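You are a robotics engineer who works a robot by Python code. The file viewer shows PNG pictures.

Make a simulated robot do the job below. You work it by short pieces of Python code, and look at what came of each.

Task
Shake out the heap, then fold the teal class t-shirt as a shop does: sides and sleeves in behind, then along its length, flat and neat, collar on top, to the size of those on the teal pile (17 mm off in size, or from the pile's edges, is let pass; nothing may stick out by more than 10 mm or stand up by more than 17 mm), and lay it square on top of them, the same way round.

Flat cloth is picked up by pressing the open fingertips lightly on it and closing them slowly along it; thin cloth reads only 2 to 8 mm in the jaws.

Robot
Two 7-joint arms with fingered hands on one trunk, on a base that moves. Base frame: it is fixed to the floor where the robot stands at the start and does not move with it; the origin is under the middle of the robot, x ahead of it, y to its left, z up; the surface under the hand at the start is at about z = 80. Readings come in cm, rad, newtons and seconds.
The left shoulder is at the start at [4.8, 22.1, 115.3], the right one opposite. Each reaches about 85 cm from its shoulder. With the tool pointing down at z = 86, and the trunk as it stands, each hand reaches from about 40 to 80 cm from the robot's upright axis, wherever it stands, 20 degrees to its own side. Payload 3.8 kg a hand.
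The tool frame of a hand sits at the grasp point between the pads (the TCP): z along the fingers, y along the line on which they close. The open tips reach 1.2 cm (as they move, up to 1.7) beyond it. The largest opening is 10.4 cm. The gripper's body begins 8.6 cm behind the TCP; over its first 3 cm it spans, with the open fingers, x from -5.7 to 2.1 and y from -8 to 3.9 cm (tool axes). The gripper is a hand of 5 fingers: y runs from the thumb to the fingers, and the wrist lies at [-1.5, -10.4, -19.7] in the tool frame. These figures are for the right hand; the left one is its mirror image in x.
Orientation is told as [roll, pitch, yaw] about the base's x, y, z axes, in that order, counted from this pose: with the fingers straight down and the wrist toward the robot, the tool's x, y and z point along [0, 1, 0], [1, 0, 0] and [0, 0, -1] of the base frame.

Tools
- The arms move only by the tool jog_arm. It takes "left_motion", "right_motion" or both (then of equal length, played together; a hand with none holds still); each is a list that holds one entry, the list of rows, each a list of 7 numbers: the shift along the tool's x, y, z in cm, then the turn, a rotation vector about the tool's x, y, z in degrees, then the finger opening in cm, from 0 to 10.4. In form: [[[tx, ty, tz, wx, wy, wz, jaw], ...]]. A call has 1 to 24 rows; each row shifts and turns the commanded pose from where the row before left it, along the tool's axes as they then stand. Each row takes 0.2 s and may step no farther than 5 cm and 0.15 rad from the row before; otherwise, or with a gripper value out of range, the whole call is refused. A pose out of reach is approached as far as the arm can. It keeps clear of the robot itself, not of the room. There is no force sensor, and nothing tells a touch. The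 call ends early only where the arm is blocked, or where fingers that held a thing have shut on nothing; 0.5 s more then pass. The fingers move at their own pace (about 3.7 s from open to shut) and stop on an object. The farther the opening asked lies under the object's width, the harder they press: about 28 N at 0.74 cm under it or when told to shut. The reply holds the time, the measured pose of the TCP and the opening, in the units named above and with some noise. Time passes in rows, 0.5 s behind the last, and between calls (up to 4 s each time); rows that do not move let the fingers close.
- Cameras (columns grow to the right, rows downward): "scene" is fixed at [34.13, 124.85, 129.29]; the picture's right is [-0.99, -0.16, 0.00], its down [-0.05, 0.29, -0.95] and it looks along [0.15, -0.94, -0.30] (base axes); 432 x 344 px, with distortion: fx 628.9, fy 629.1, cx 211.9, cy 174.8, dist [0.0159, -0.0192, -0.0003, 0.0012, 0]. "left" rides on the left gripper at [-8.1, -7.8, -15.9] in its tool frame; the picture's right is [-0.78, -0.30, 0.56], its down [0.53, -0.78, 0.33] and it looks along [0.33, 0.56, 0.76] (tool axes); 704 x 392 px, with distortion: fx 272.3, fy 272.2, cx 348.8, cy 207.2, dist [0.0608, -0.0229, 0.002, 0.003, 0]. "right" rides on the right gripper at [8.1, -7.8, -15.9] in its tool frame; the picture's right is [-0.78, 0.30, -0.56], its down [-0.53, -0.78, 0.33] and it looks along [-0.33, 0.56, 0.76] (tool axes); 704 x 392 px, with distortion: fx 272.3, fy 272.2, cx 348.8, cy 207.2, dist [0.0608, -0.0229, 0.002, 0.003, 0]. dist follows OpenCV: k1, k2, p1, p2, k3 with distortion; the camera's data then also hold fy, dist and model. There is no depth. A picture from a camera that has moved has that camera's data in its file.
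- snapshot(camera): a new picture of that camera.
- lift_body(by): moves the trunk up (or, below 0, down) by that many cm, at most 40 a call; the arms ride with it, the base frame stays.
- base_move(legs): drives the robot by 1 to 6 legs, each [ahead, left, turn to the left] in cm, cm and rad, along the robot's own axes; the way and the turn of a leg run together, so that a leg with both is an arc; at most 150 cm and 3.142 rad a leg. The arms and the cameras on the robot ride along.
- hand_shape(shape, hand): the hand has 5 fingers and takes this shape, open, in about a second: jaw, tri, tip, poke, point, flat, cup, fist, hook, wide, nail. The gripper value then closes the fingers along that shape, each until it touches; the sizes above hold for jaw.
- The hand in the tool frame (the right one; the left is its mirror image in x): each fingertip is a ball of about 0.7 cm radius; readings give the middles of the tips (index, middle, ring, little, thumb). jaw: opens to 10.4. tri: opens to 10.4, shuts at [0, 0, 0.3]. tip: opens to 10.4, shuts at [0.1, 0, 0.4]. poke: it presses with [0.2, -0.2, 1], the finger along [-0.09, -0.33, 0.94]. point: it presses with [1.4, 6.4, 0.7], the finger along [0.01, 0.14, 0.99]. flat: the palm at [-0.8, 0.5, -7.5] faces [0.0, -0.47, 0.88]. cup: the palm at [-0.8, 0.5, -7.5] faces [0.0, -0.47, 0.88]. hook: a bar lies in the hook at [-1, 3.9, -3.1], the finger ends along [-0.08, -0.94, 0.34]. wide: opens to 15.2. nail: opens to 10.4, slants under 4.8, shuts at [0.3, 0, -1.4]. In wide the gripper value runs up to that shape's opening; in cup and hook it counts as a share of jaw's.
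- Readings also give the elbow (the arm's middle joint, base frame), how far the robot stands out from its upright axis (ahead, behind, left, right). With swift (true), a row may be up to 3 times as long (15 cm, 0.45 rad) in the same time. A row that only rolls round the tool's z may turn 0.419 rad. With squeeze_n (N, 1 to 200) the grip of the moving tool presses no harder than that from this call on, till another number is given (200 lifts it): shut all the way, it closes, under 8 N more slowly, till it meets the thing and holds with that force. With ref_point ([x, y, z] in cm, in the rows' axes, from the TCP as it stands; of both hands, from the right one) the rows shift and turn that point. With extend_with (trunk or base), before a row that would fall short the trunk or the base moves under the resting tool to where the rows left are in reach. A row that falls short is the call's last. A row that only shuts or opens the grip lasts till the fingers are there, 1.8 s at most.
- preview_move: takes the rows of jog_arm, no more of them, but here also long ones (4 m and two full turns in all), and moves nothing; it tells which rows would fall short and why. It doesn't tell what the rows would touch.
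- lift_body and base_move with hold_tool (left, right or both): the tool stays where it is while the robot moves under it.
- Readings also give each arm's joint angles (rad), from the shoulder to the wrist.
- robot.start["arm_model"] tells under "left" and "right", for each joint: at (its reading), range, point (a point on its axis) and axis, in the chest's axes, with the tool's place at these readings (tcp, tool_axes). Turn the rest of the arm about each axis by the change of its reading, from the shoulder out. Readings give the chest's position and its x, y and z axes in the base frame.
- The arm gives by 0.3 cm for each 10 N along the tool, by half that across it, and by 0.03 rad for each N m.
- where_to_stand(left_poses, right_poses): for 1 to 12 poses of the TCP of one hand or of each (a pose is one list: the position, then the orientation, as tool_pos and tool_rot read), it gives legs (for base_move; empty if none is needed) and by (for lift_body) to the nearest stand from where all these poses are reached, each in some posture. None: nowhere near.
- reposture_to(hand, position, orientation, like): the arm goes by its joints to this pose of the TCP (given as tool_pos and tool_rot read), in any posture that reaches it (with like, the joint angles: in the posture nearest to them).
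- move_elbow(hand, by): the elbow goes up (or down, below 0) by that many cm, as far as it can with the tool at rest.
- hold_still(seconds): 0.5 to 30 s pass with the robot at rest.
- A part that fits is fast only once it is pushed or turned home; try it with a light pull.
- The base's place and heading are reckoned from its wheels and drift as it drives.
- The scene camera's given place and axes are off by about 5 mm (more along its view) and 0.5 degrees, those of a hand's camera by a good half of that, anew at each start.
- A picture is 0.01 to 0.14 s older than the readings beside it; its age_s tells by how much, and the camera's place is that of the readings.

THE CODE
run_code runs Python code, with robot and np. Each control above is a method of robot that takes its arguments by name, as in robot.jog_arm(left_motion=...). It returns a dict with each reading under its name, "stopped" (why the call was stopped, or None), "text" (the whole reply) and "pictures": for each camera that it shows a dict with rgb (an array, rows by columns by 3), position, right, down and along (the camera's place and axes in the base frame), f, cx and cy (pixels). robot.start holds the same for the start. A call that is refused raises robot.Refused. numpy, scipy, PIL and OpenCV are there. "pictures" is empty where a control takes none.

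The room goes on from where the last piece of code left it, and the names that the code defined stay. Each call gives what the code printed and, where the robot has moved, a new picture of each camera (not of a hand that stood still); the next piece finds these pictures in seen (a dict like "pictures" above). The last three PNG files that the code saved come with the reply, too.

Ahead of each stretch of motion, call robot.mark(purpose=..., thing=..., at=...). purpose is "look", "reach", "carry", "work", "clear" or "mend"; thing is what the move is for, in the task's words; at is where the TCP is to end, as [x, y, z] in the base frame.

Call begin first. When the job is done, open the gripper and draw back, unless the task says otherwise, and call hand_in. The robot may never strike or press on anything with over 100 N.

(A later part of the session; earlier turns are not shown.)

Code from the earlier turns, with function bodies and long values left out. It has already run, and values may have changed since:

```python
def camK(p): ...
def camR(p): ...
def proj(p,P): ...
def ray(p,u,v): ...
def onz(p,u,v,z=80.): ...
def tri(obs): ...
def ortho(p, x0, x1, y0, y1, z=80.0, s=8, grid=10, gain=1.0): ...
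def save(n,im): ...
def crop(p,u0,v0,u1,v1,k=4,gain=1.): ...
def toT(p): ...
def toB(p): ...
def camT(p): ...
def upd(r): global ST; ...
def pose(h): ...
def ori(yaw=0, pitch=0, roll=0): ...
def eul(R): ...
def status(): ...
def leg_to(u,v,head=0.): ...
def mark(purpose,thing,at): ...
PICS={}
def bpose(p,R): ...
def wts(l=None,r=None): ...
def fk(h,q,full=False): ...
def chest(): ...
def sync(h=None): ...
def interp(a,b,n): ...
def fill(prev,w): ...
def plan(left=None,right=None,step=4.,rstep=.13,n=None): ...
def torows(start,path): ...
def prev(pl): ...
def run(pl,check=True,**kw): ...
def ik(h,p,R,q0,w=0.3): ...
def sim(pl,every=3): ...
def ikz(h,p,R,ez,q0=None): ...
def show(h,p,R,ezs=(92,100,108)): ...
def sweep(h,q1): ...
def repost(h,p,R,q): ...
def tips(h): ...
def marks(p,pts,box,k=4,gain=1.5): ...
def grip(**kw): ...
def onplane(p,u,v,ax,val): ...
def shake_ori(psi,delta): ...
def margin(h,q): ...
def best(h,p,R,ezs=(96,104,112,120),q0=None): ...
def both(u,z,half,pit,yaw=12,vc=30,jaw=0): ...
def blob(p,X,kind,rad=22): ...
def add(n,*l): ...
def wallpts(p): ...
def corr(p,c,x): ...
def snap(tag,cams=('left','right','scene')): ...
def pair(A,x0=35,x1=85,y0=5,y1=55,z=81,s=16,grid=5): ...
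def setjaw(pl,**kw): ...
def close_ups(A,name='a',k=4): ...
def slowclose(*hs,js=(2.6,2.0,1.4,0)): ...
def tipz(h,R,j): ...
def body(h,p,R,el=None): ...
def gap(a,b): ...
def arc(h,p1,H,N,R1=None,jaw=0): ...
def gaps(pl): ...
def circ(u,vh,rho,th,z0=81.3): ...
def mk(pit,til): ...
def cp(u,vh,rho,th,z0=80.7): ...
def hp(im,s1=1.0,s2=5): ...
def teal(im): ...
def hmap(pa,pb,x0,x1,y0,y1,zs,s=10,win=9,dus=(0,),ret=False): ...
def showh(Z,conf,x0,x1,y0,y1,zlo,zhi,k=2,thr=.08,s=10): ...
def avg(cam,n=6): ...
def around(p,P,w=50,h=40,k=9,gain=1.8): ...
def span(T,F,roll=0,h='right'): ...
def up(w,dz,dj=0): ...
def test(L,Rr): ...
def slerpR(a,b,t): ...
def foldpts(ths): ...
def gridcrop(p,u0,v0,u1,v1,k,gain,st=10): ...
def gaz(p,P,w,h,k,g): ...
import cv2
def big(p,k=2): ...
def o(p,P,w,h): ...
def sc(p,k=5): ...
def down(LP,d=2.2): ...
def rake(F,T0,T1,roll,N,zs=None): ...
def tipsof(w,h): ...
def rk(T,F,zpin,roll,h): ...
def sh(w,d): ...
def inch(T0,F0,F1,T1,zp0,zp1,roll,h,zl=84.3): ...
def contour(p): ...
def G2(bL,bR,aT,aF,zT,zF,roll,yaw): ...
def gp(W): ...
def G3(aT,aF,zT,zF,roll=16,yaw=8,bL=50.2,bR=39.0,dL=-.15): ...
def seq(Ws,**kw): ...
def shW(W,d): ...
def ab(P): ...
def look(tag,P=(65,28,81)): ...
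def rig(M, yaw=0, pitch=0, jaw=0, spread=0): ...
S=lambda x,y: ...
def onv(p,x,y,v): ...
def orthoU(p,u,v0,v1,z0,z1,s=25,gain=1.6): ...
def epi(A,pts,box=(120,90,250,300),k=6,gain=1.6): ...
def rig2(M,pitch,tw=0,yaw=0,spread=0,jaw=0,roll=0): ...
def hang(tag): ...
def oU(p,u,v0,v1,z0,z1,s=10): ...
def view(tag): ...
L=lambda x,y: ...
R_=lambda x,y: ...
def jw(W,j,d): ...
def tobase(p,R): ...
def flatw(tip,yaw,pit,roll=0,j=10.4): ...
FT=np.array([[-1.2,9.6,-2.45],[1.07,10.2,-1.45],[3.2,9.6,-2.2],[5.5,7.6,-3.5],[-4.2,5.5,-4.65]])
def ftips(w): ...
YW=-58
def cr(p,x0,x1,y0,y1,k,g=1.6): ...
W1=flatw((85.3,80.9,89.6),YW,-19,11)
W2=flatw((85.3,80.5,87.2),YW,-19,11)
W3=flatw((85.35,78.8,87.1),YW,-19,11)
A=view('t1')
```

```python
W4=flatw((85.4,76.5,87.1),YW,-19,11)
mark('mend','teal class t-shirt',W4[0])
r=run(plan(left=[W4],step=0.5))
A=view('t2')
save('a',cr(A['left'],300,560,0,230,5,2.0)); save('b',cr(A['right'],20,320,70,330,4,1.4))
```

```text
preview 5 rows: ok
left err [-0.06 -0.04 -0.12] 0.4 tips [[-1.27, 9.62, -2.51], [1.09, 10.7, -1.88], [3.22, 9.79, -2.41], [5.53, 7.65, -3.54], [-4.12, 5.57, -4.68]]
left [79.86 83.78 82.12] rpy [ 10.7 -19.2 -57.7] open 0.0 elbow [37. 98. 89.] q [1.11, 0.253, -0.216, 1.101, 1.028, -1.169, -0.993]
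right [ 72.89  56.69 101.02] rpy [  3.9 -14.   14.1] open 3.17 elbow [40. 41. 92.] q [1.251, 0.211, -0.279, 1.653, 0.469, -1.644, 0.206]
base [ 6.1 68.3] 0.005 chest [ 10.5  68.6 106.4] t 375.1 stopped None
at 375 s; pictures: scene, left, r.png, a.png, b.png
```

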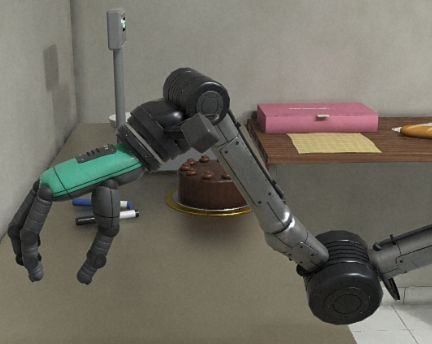

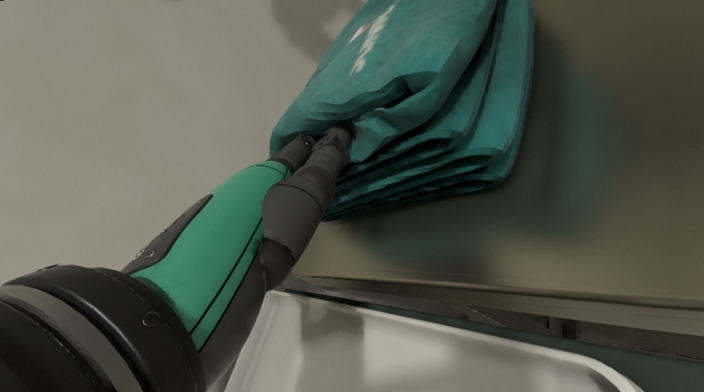

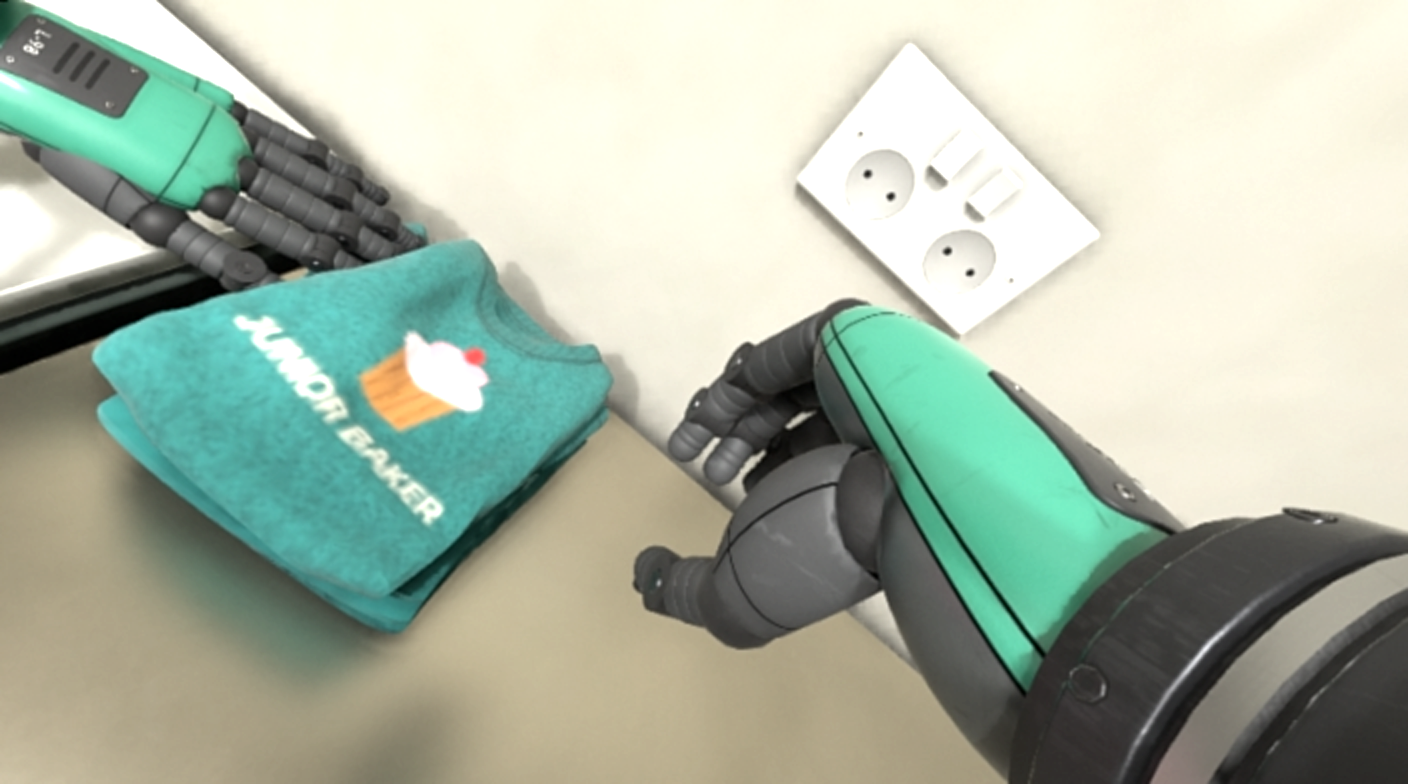

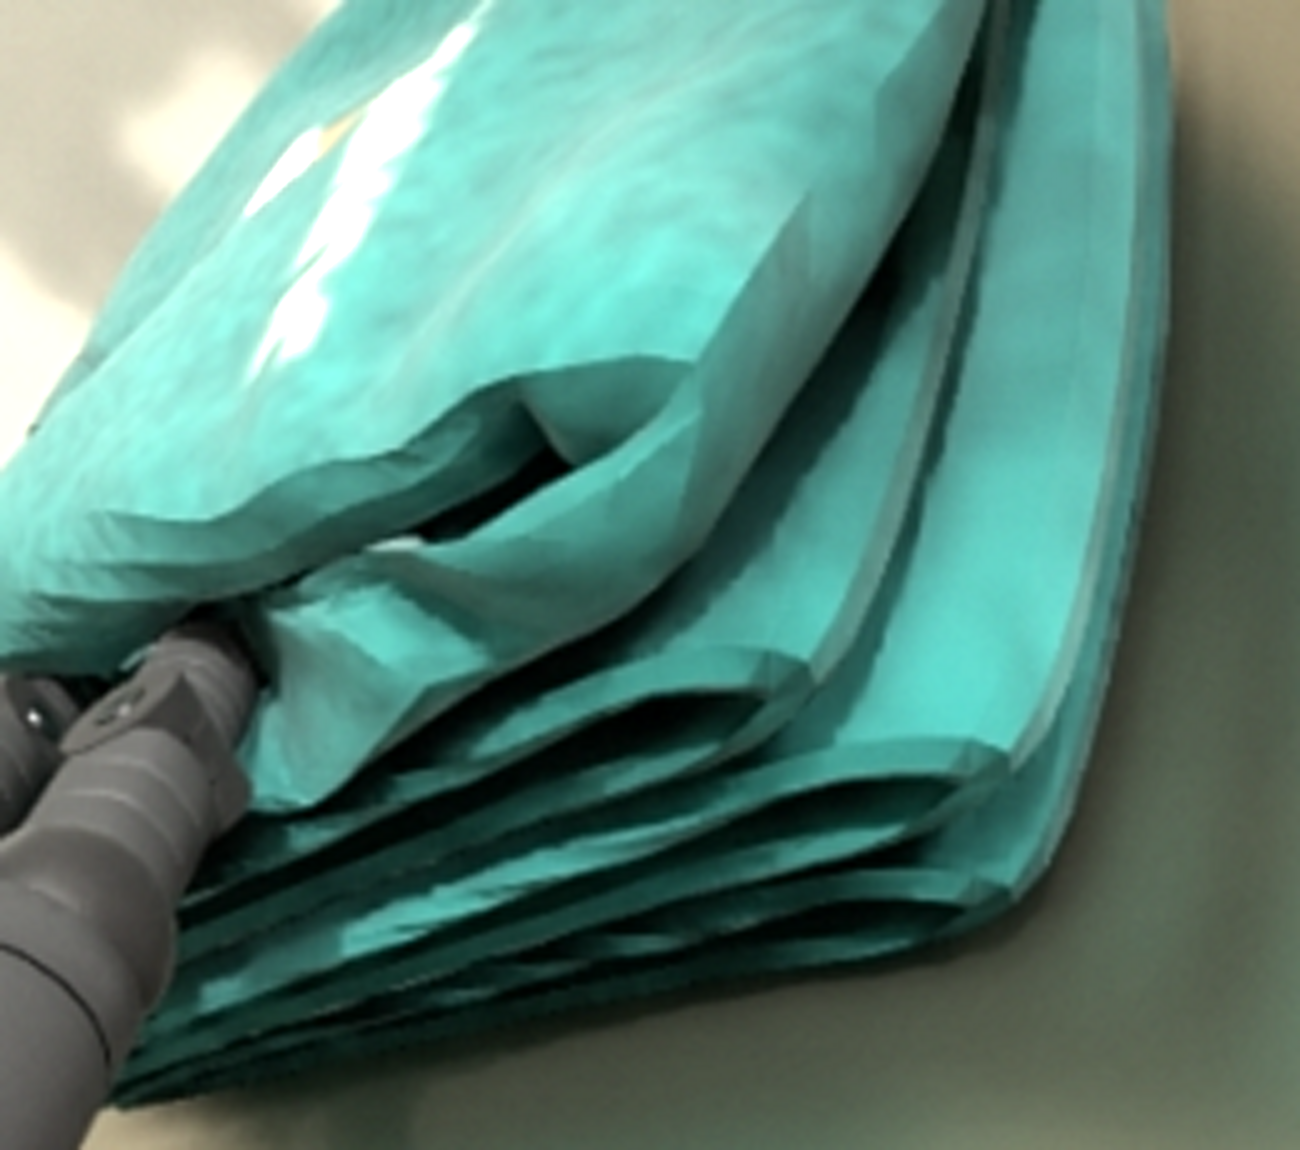

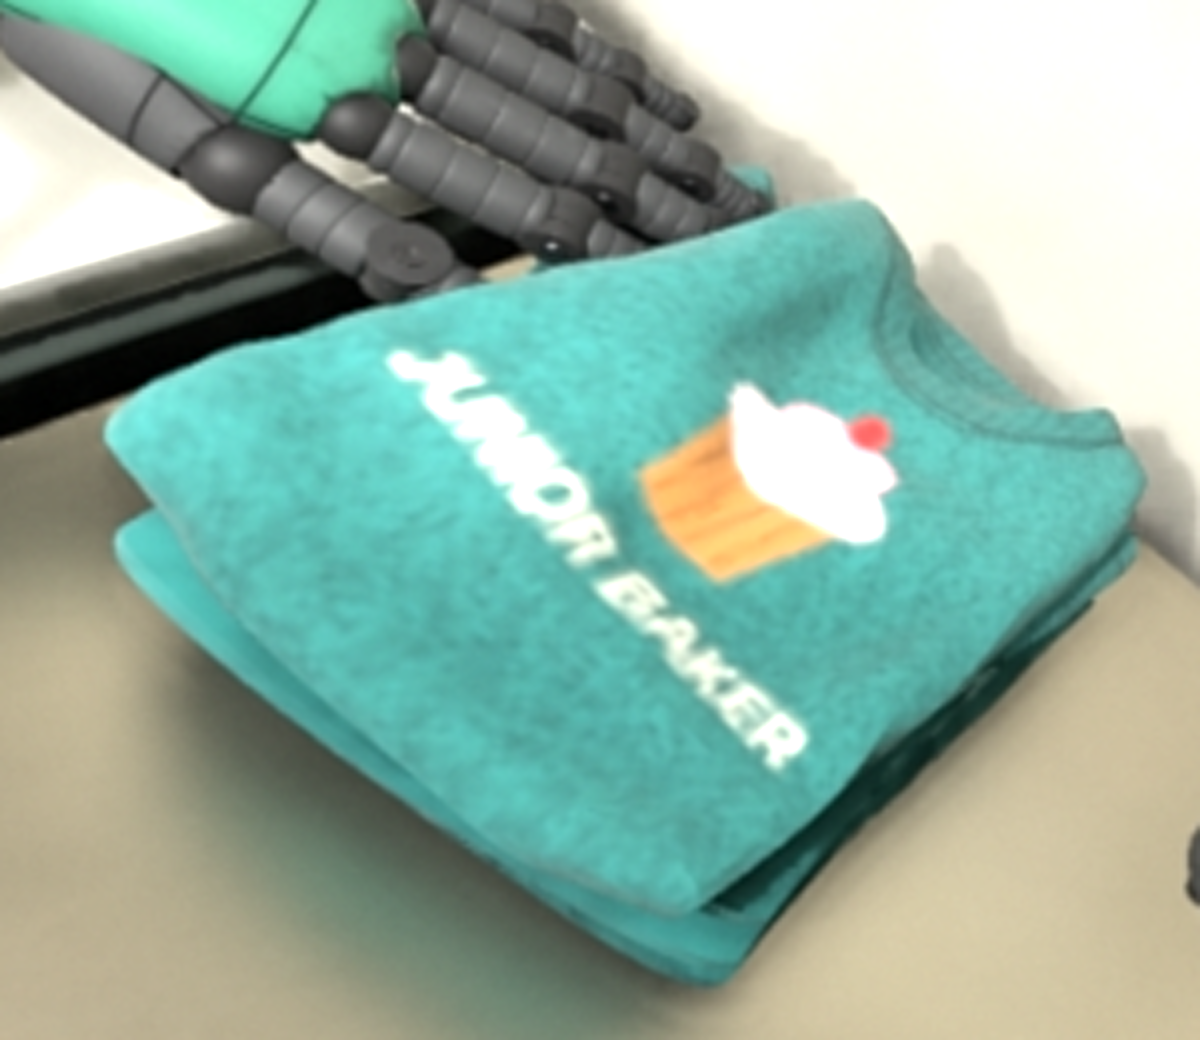

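```python
A=PICS['t2']
for z in (86.5,87.5,88.5): print(z,onz(A['right'],20+745/4,70+170/4,z).round(1),onz(A['right'],20+768/4,70+180/4,z).round(1),onz(A['right'],20+545/4,70+262/4,z).round(1))
for z in (86,86.5,87): print(z,onz(A['left'],300+315/5,805/5,z).round(1),onz(A['left'],300+490/5,670/5,z).round(1),onz(A['left'],300+700/5,545/5,z).round(1))
print(tips('left').round(1))
save('a',gridcrop(A['right'],130,80,250,160,10,1.5)); save('b',gridcrop(A['left'],260,100,400,230,8,2.5))
save('c',np.hstack([ortho(PICS[t]['right'],64,96,57,85,z=88.5,s=20,grid=1,gain=1.4) for t in ('t0','t2')]))
```

```text
86.5 [89.7 80.7 86.5] [90.1 80.  86.5] [81.2 79.9 86.5]
87.5 [88.7 80.  87.5] [89.  79.4 87.5] [80.5 79.2 87.5]
88.5 [87.6 79.3 88.5] [88.  78.7 88.5] [79.7 78.5 88.5]
86 [76.8 78.8 86. ] [74.  77.9 86. ] [71.4 77.7 86. ]
86.5 [75.9 79.4 86.5] [73.4 78.6 86.5] [70.9 78.4 86.5]
87 [75.  80.1 87. ] [72.7 79.3 87. ] [70.4 79.1 87. ]
[[82.9 75.8 87.4]
 [85.5 76.2 87.6]
 [86.6 78.2 88.1]
 [87.  81.5 88.9]
 [77.8 77.8 87.6]]
at 375 s; pictures: a.png, b.png, c.png
```

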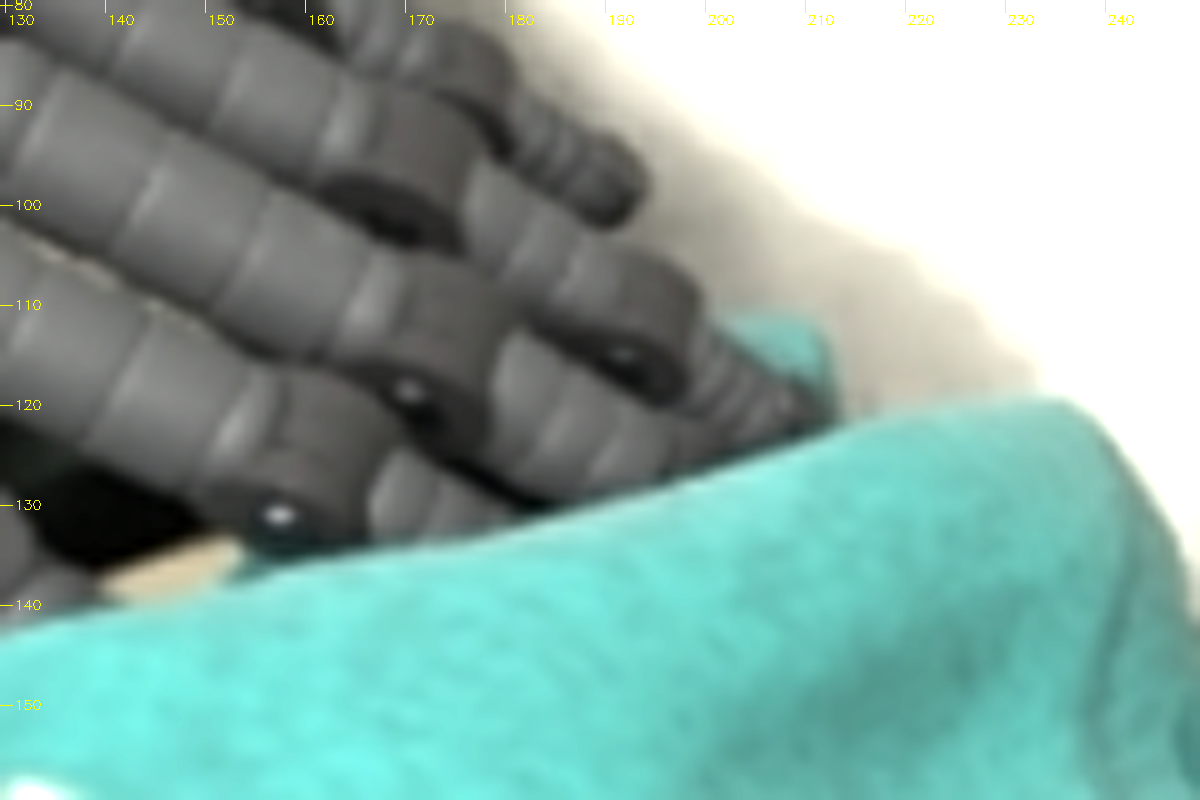

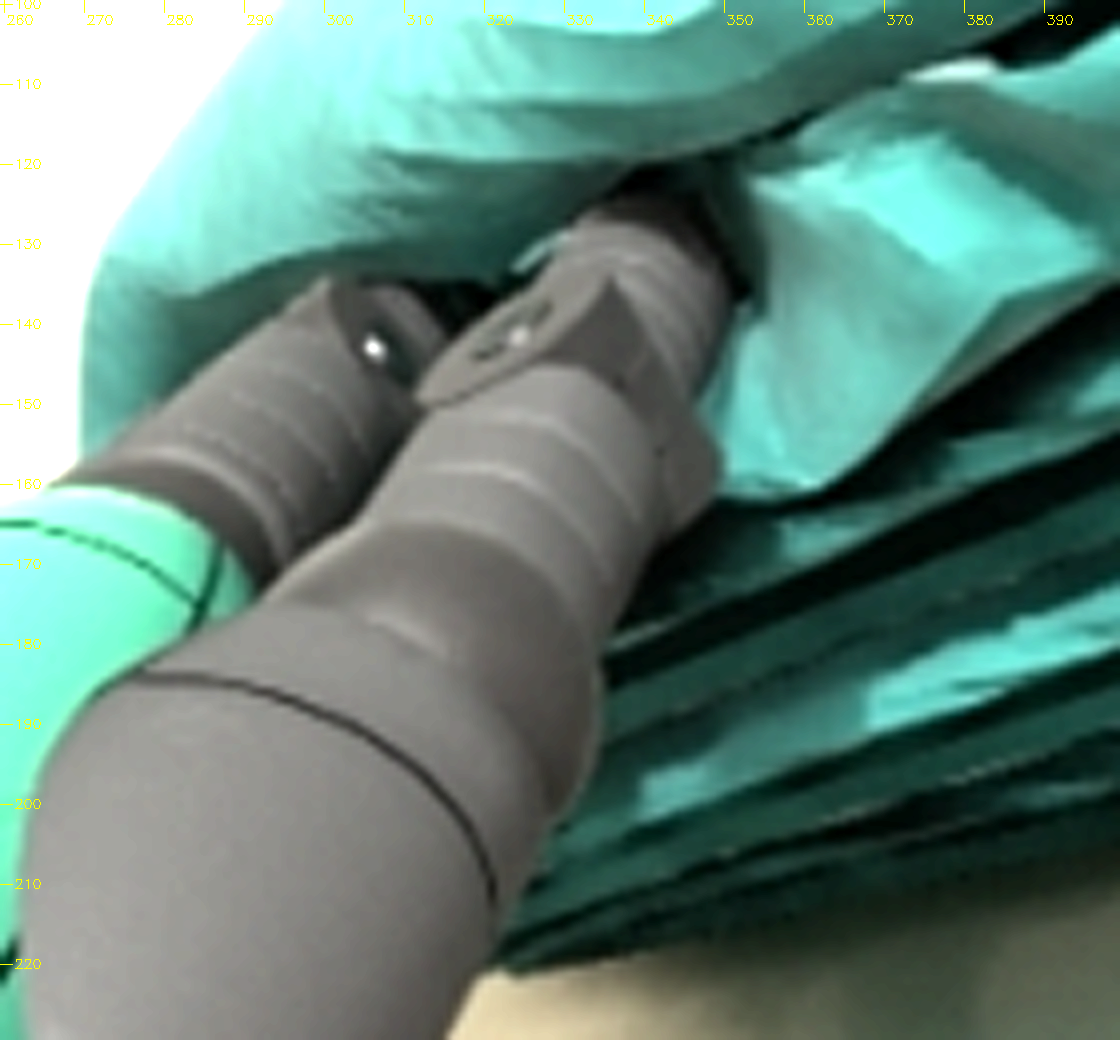

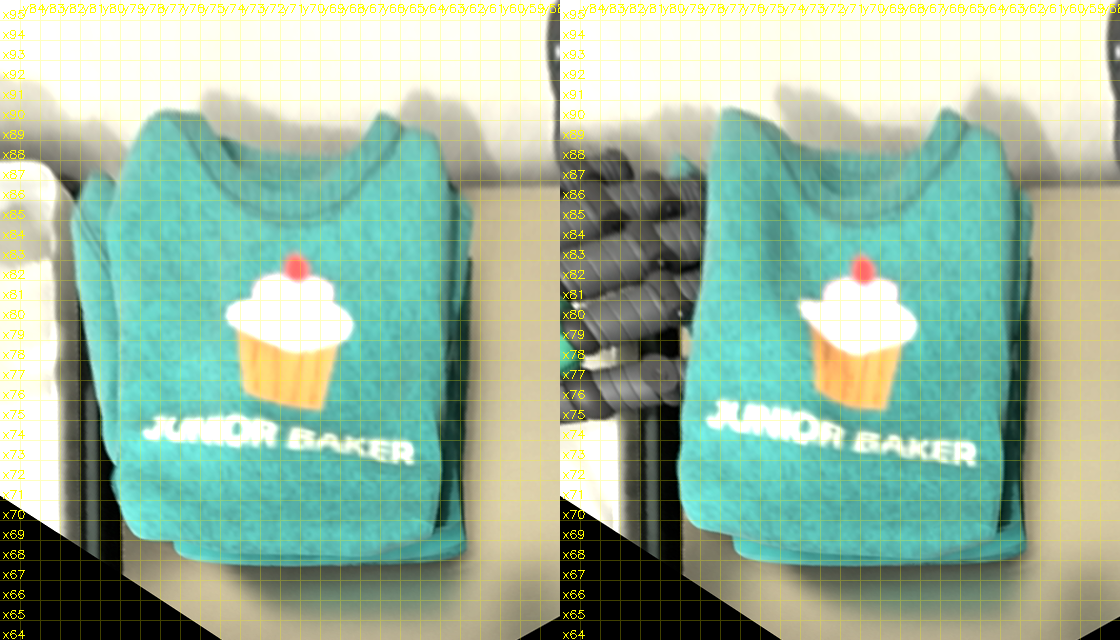

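```python
print(FT)
W5=flatw((85.7,74.9,87.2),YW,-19,11)
mark('mend','teal class t-shirt',W5[0])
r=run(plan(left=[W5],step=0.45))
A=view('t3');print(tips('left').round(1))
save('a',cr(A['left'],260,560,0,250,4,2.0)); save('b',cr(A['right'],20,320,70,330,4,1.4))
save('c',np.hstack([ortho(PICS[t]['right'],64,96,57,85,z=88.5,s=20,grid=1,gain=1.4) for t in ('t2','t3')]))
```

```text
[[-1.2   9.6  -2.45]
 [ 1.07 10.2  -1.45]
 [ 3.2   9.6  -2.2 ]
 [ 5.5   7.6  -3.5 ]
 [-4.2   5.5  -4.65]]
preview 4 rows: ok
left err [-0.03 -0.03 -0.11] 0.4 tips [[-1.2, 9.75, -2.51], [1.09, 10.7, -1.88], [3.22, 9.79, -2.41], [5.53, 7.65, -3.54], [-4.12, 5.57, -4.68]]
left [80.18 82.19 82.23] rpy [ 10.7 -19.1 -57.7] open 0.0 elbow [38. 97. 89.] q [1.122, 0.229, -0.234, 1.089, 1.007, -1.155, -0.974]
right [ 72.9   56.69 101.01] rpy [  3.9 -14.   14.1] open 3.17 elbow [40. 41. 92.] q [1.251, 0.211, -0.279, 1.653, 0.469, -1.644, 0.206]
base [ 6.1 68.3] 0.005 chest [ 10.5  68.6 106.4] t 376.3 stopped None
[[83.3 74.1 87.5]
 [85.8 74.6 87.7]
 [86.9 76.6 88.2]
 [87.3 79.9 89. ]
 [78.2 76.2 87.7]]
at 376 s; pictures: scene, left, a.png, b.png, c.png
```

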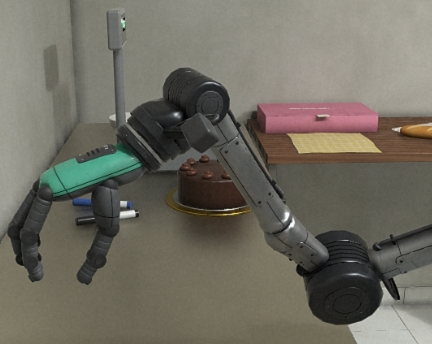

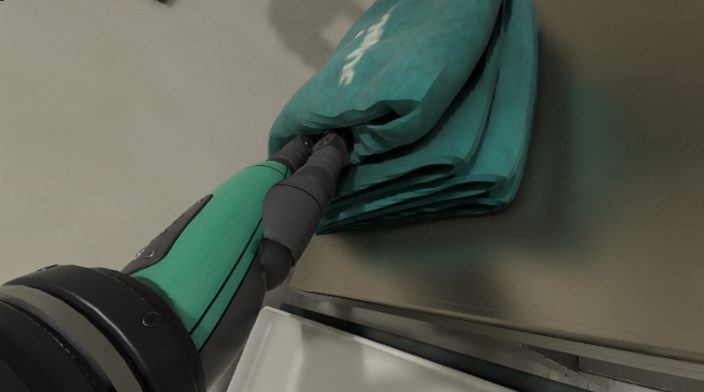

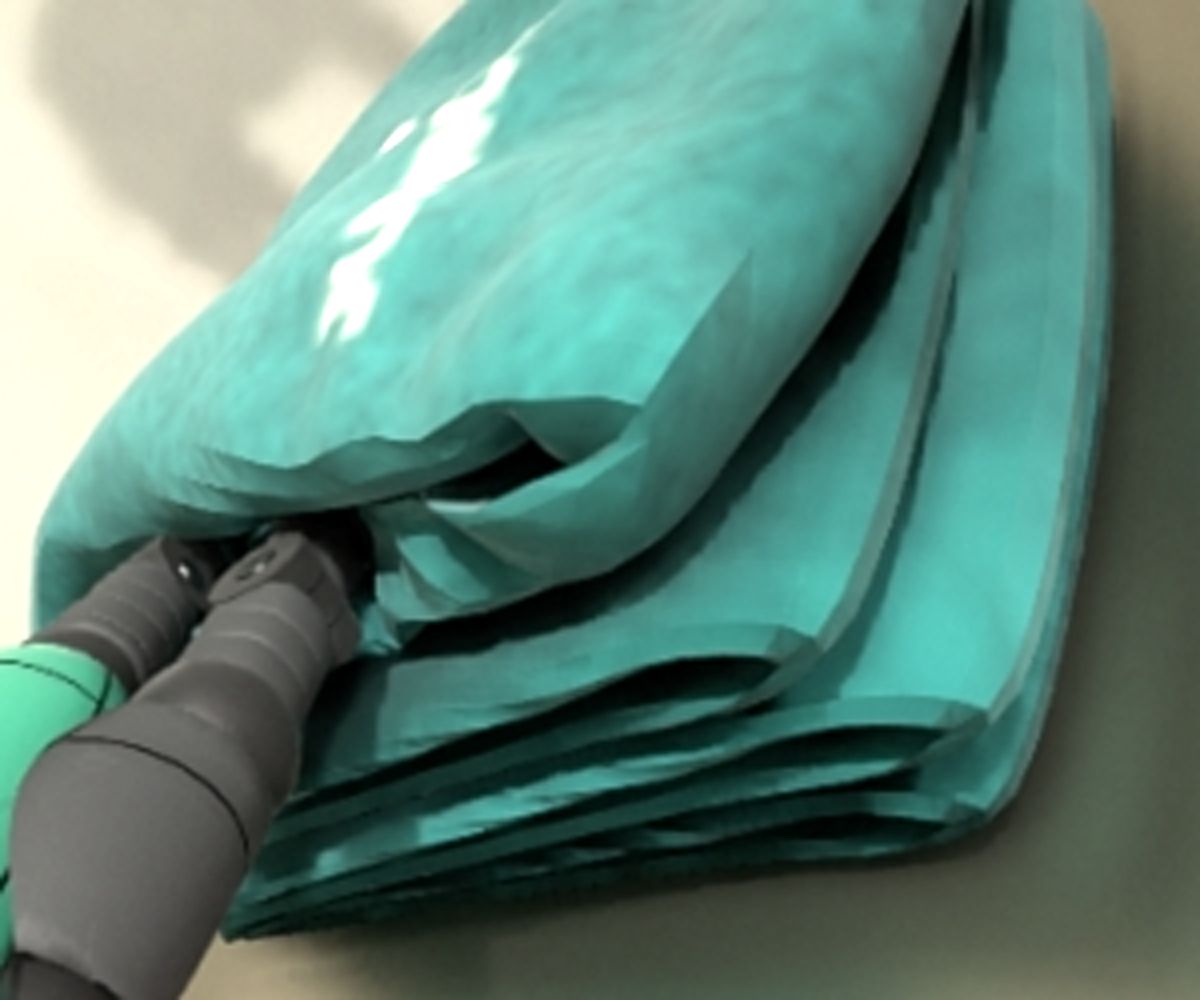

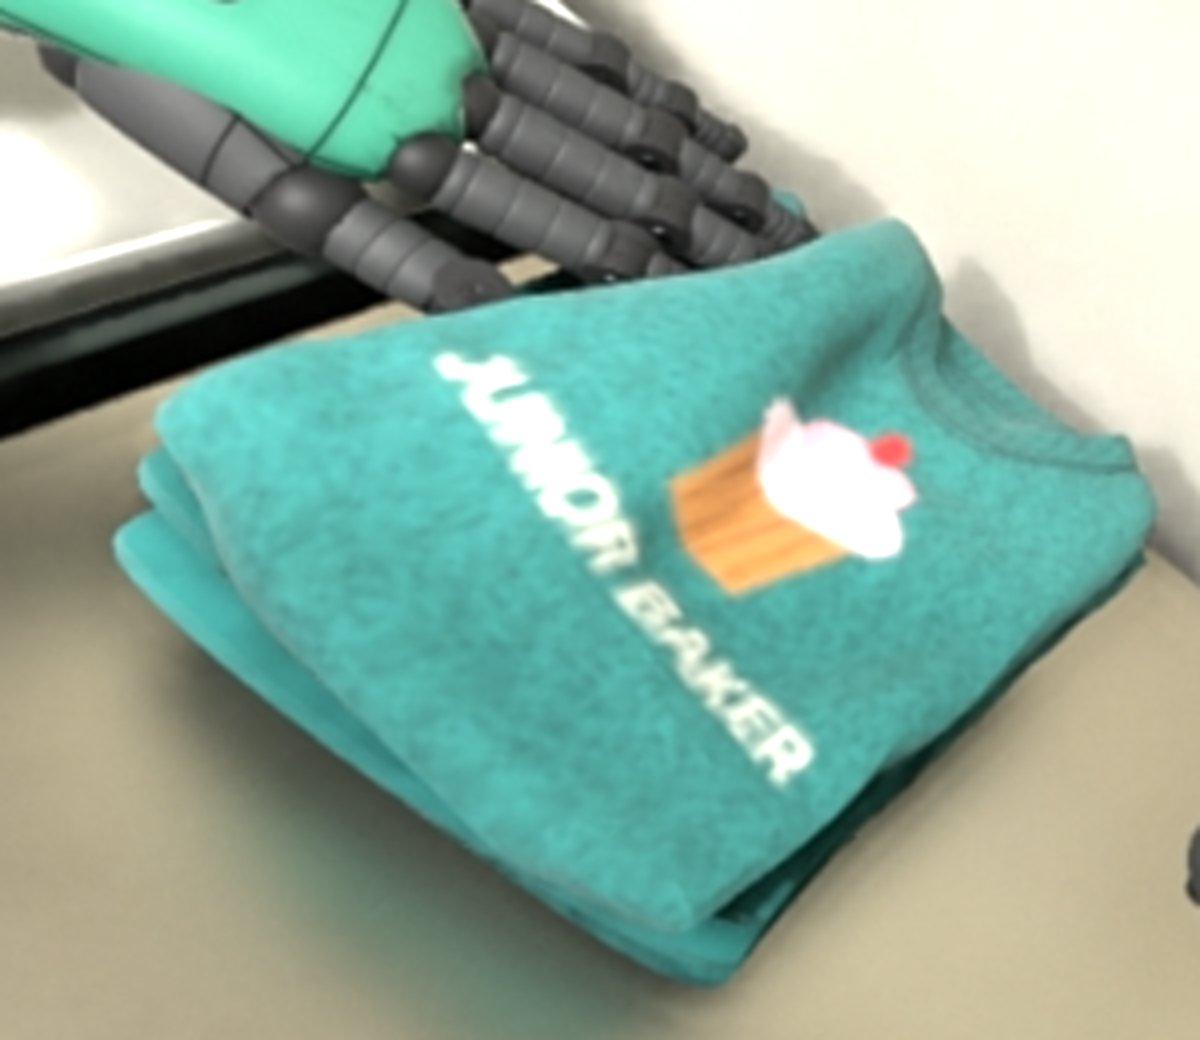

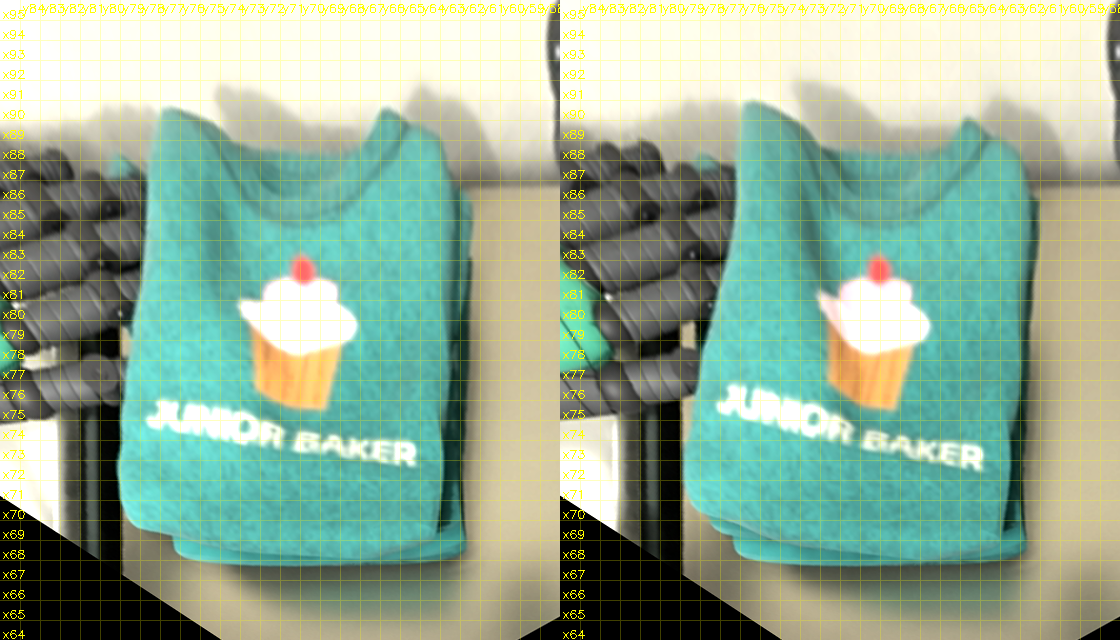

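```python
W6=flatw((85.7,75.1,88.6),YW,-19,11);W7=flatw((85.2,78.3,89.0),YW,-19,11)
mark('clear','teal class t-shirt',W7[0])
r=run(plan(left=[W6,W7],step=[0.6,0.7]))
A=view('t4');print(tips('left').round(1))
save('a',cr(A['left'],260,560,0,250,4,2.0)); save('b',cr(A['right'],20,320,70,330,4,1.4))
save('c',np.hstack([ortho(PICS[t]['right'],64,96,57,85,z=88.5,s=20,grid=1,gain=1.4) for t in ('t0','t4')]))
```

```text
preview 8 rows: ok
left err [-0.02 -0.02 -0.13] 0.2 tips [[-1.13, 9.62, -2.38], [1.17, 10.59, -1.9], [3.22, 9.79, -2.41], [5.53, 7.65, -3.54], [-4.12, 5.57, -4.68]]
left [79.7  85.6  84.01] rpy [ 10.8 -19.1 -57.8] open 0.0 elbow [38. 99. 90.] q [1.131, 0.284, -0.199, 1.117, 1.045, -1.216, -0.986]
right [ 72.91  56.68 101.  ] rpy [  3.9 -14.   14.1] open 3.17 elbow [40. 41. 92.] q [1.251, 0.211, -0.279, 1.653, 0.469, -1.644, 0.206]
base [ 6.1 68.3] 0.005 chest [ 10.5  68.6 106.4] t 378.6 stopped None
[[82.9 77.7 89.2]
 [85.3 78.1 89.4]
 [86.4 80.  90. ]
 [86.8 83.3 90.8]
 [77.7 79.6 89.4]]
at 379 s; pictures: scene, left, a.png, b.png, c.png
```

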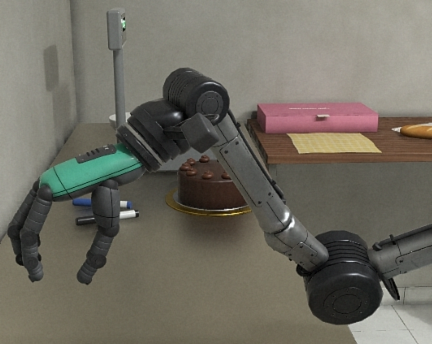

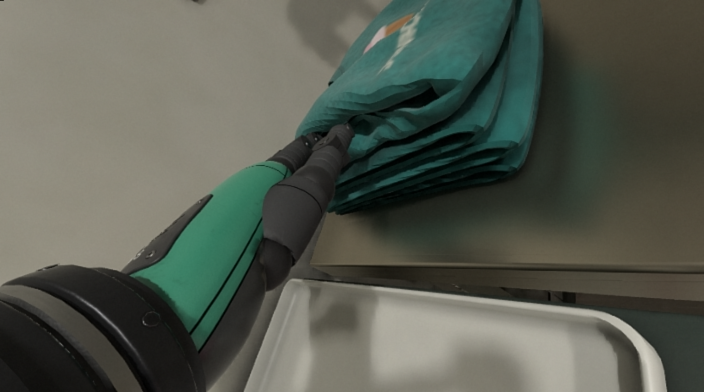

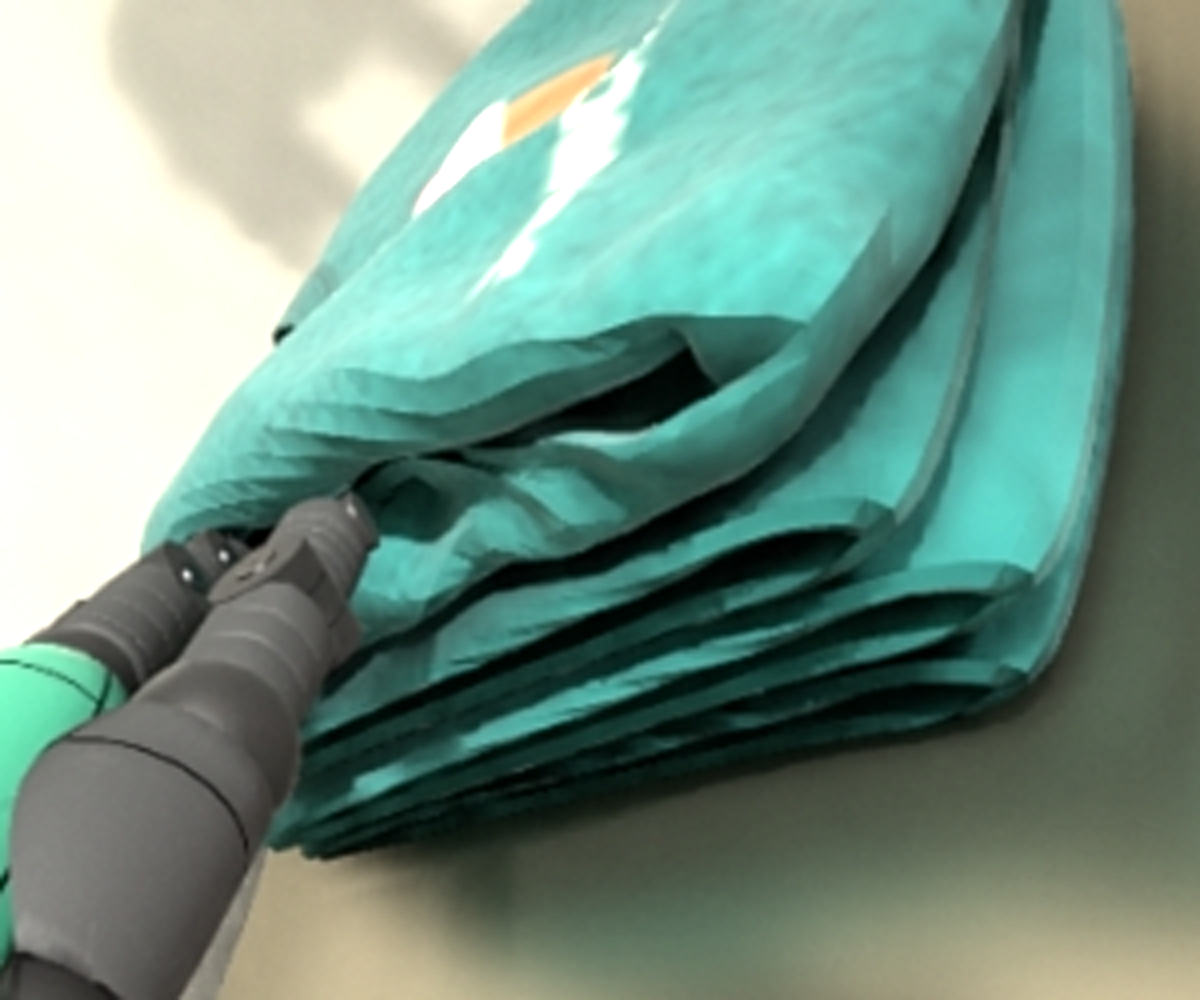

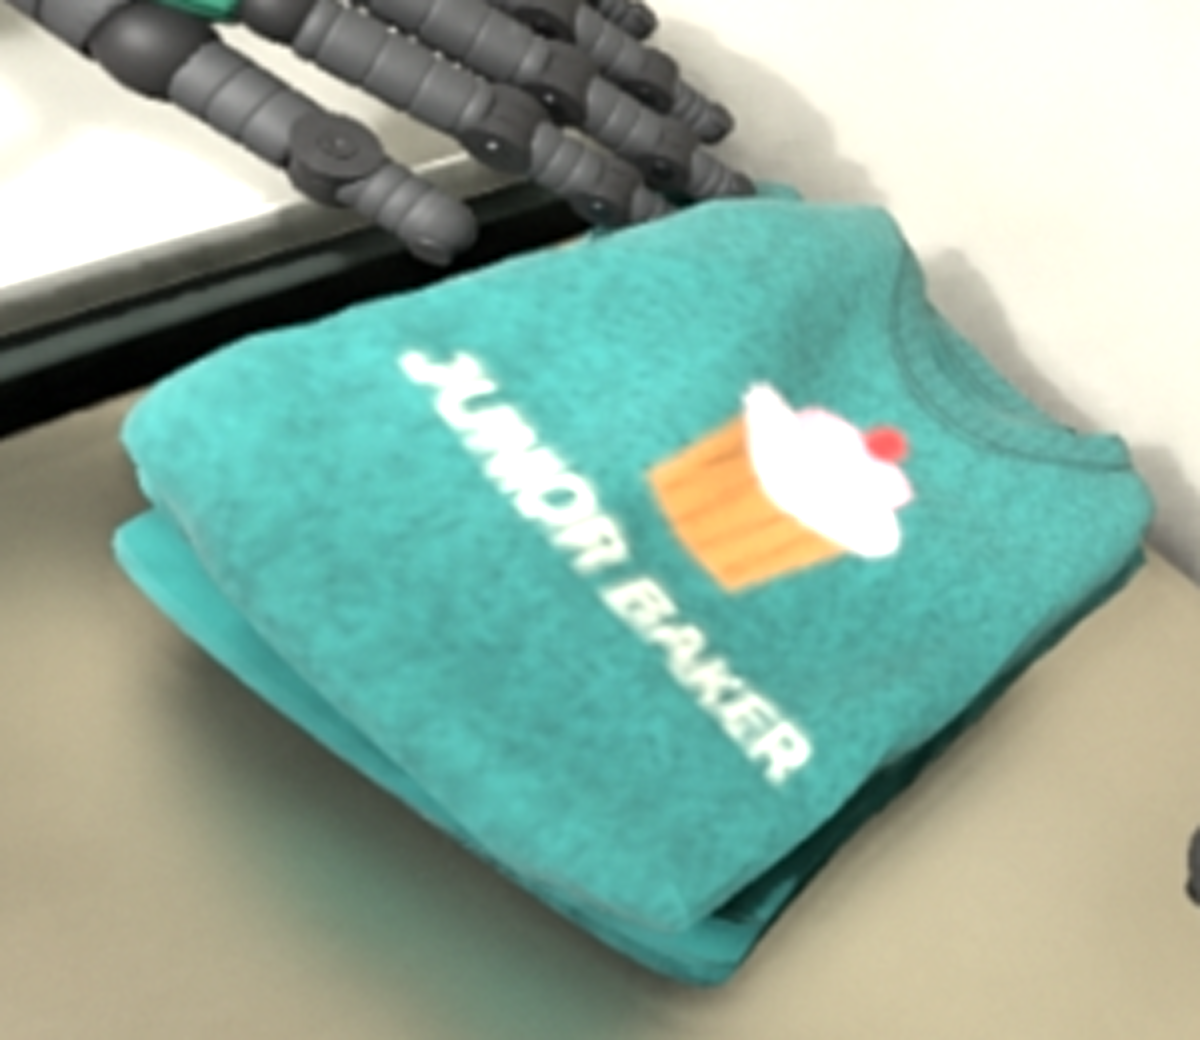

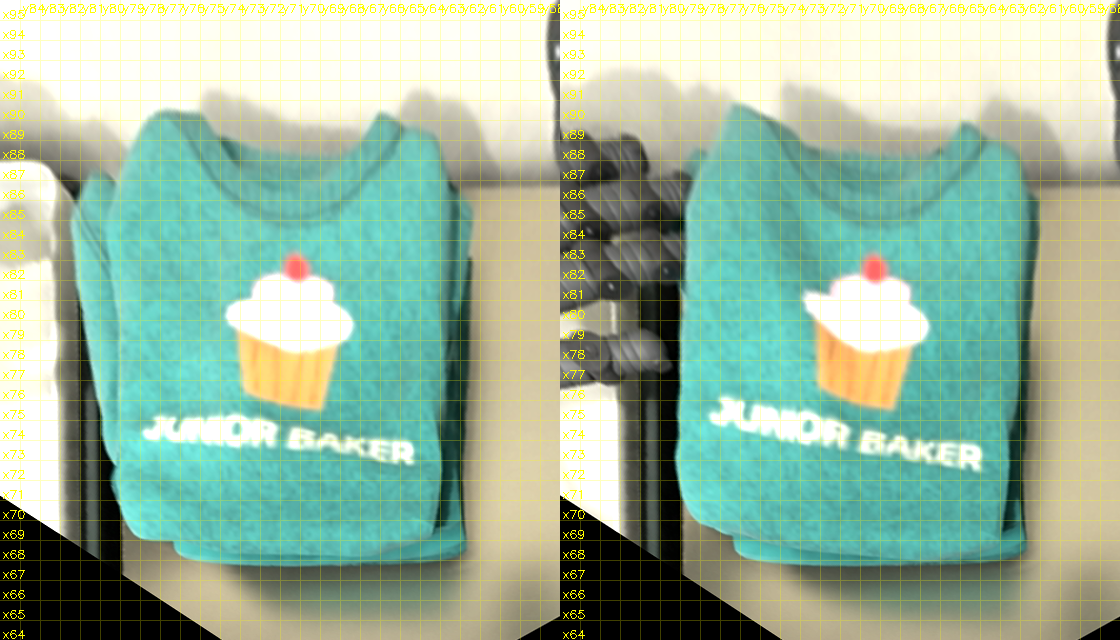

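```python
W8=flatw((84.8,81.0,89.3),YW,-19,11);W9=flatw((83.5,83.0,92.5),YW,-19,11)
mark('clear','teal class t-shirt',W9[0])
r=run(plan(left=[W8,W9],step=[0.9,1.5]))
A=view('t5');print(tips('left').round(1))
save('a',cr(A['left'],260,560,0,250,4,2.0)); save('b',cr(A['right'],20,320,70,330,4,1.4))
save('c',np.hstack([ortho(PICS[t]['right'],64,96,57,85,z=88.5,s=20,grid=1,gain=1.4) for t in ('t0','t5')]))
```

```text
preview 7 rows: ok
left err [-0.04 -0.01 -0.08] 0.2 tips [[-1.13, 9.62, -2.38], [1.17, 10.59, -1.9], [3.22, 9.79, -2.41], [5.53, 7.65, -3.54], [-4.12, 5.57, -4.68]]
left [77.98 90.31 87.56] rpy [ 10.8 -19.1 -57.8] open 0.0 elbow [ 37. 101.  90.] q [1.134, 0.375, -0.143, 1.194, 1.1, -1.325, -0.972]
right [ 72.91  56.69 101.  ] rpy [  3.9 -14.   14.1] open 3.17 elbow [40. 41. 92.] q [1.251, 0.211, -0.279, 1.653, 0.469, -1.644, 0.206]
base [ 6.1 68.3] 0.005 chest [ 10.5  68.6 106.4] t 380.5 stopped None
[[81.1 82.4 92.7]
 [83.6 82.8 93. ]
 [84.7 84.7 93.6]
 [85.1 88.  94.3]
 [75.9 84.3 93. ]]
at 380 s; pictures: scene, left, a.png, b.png, c.png
```

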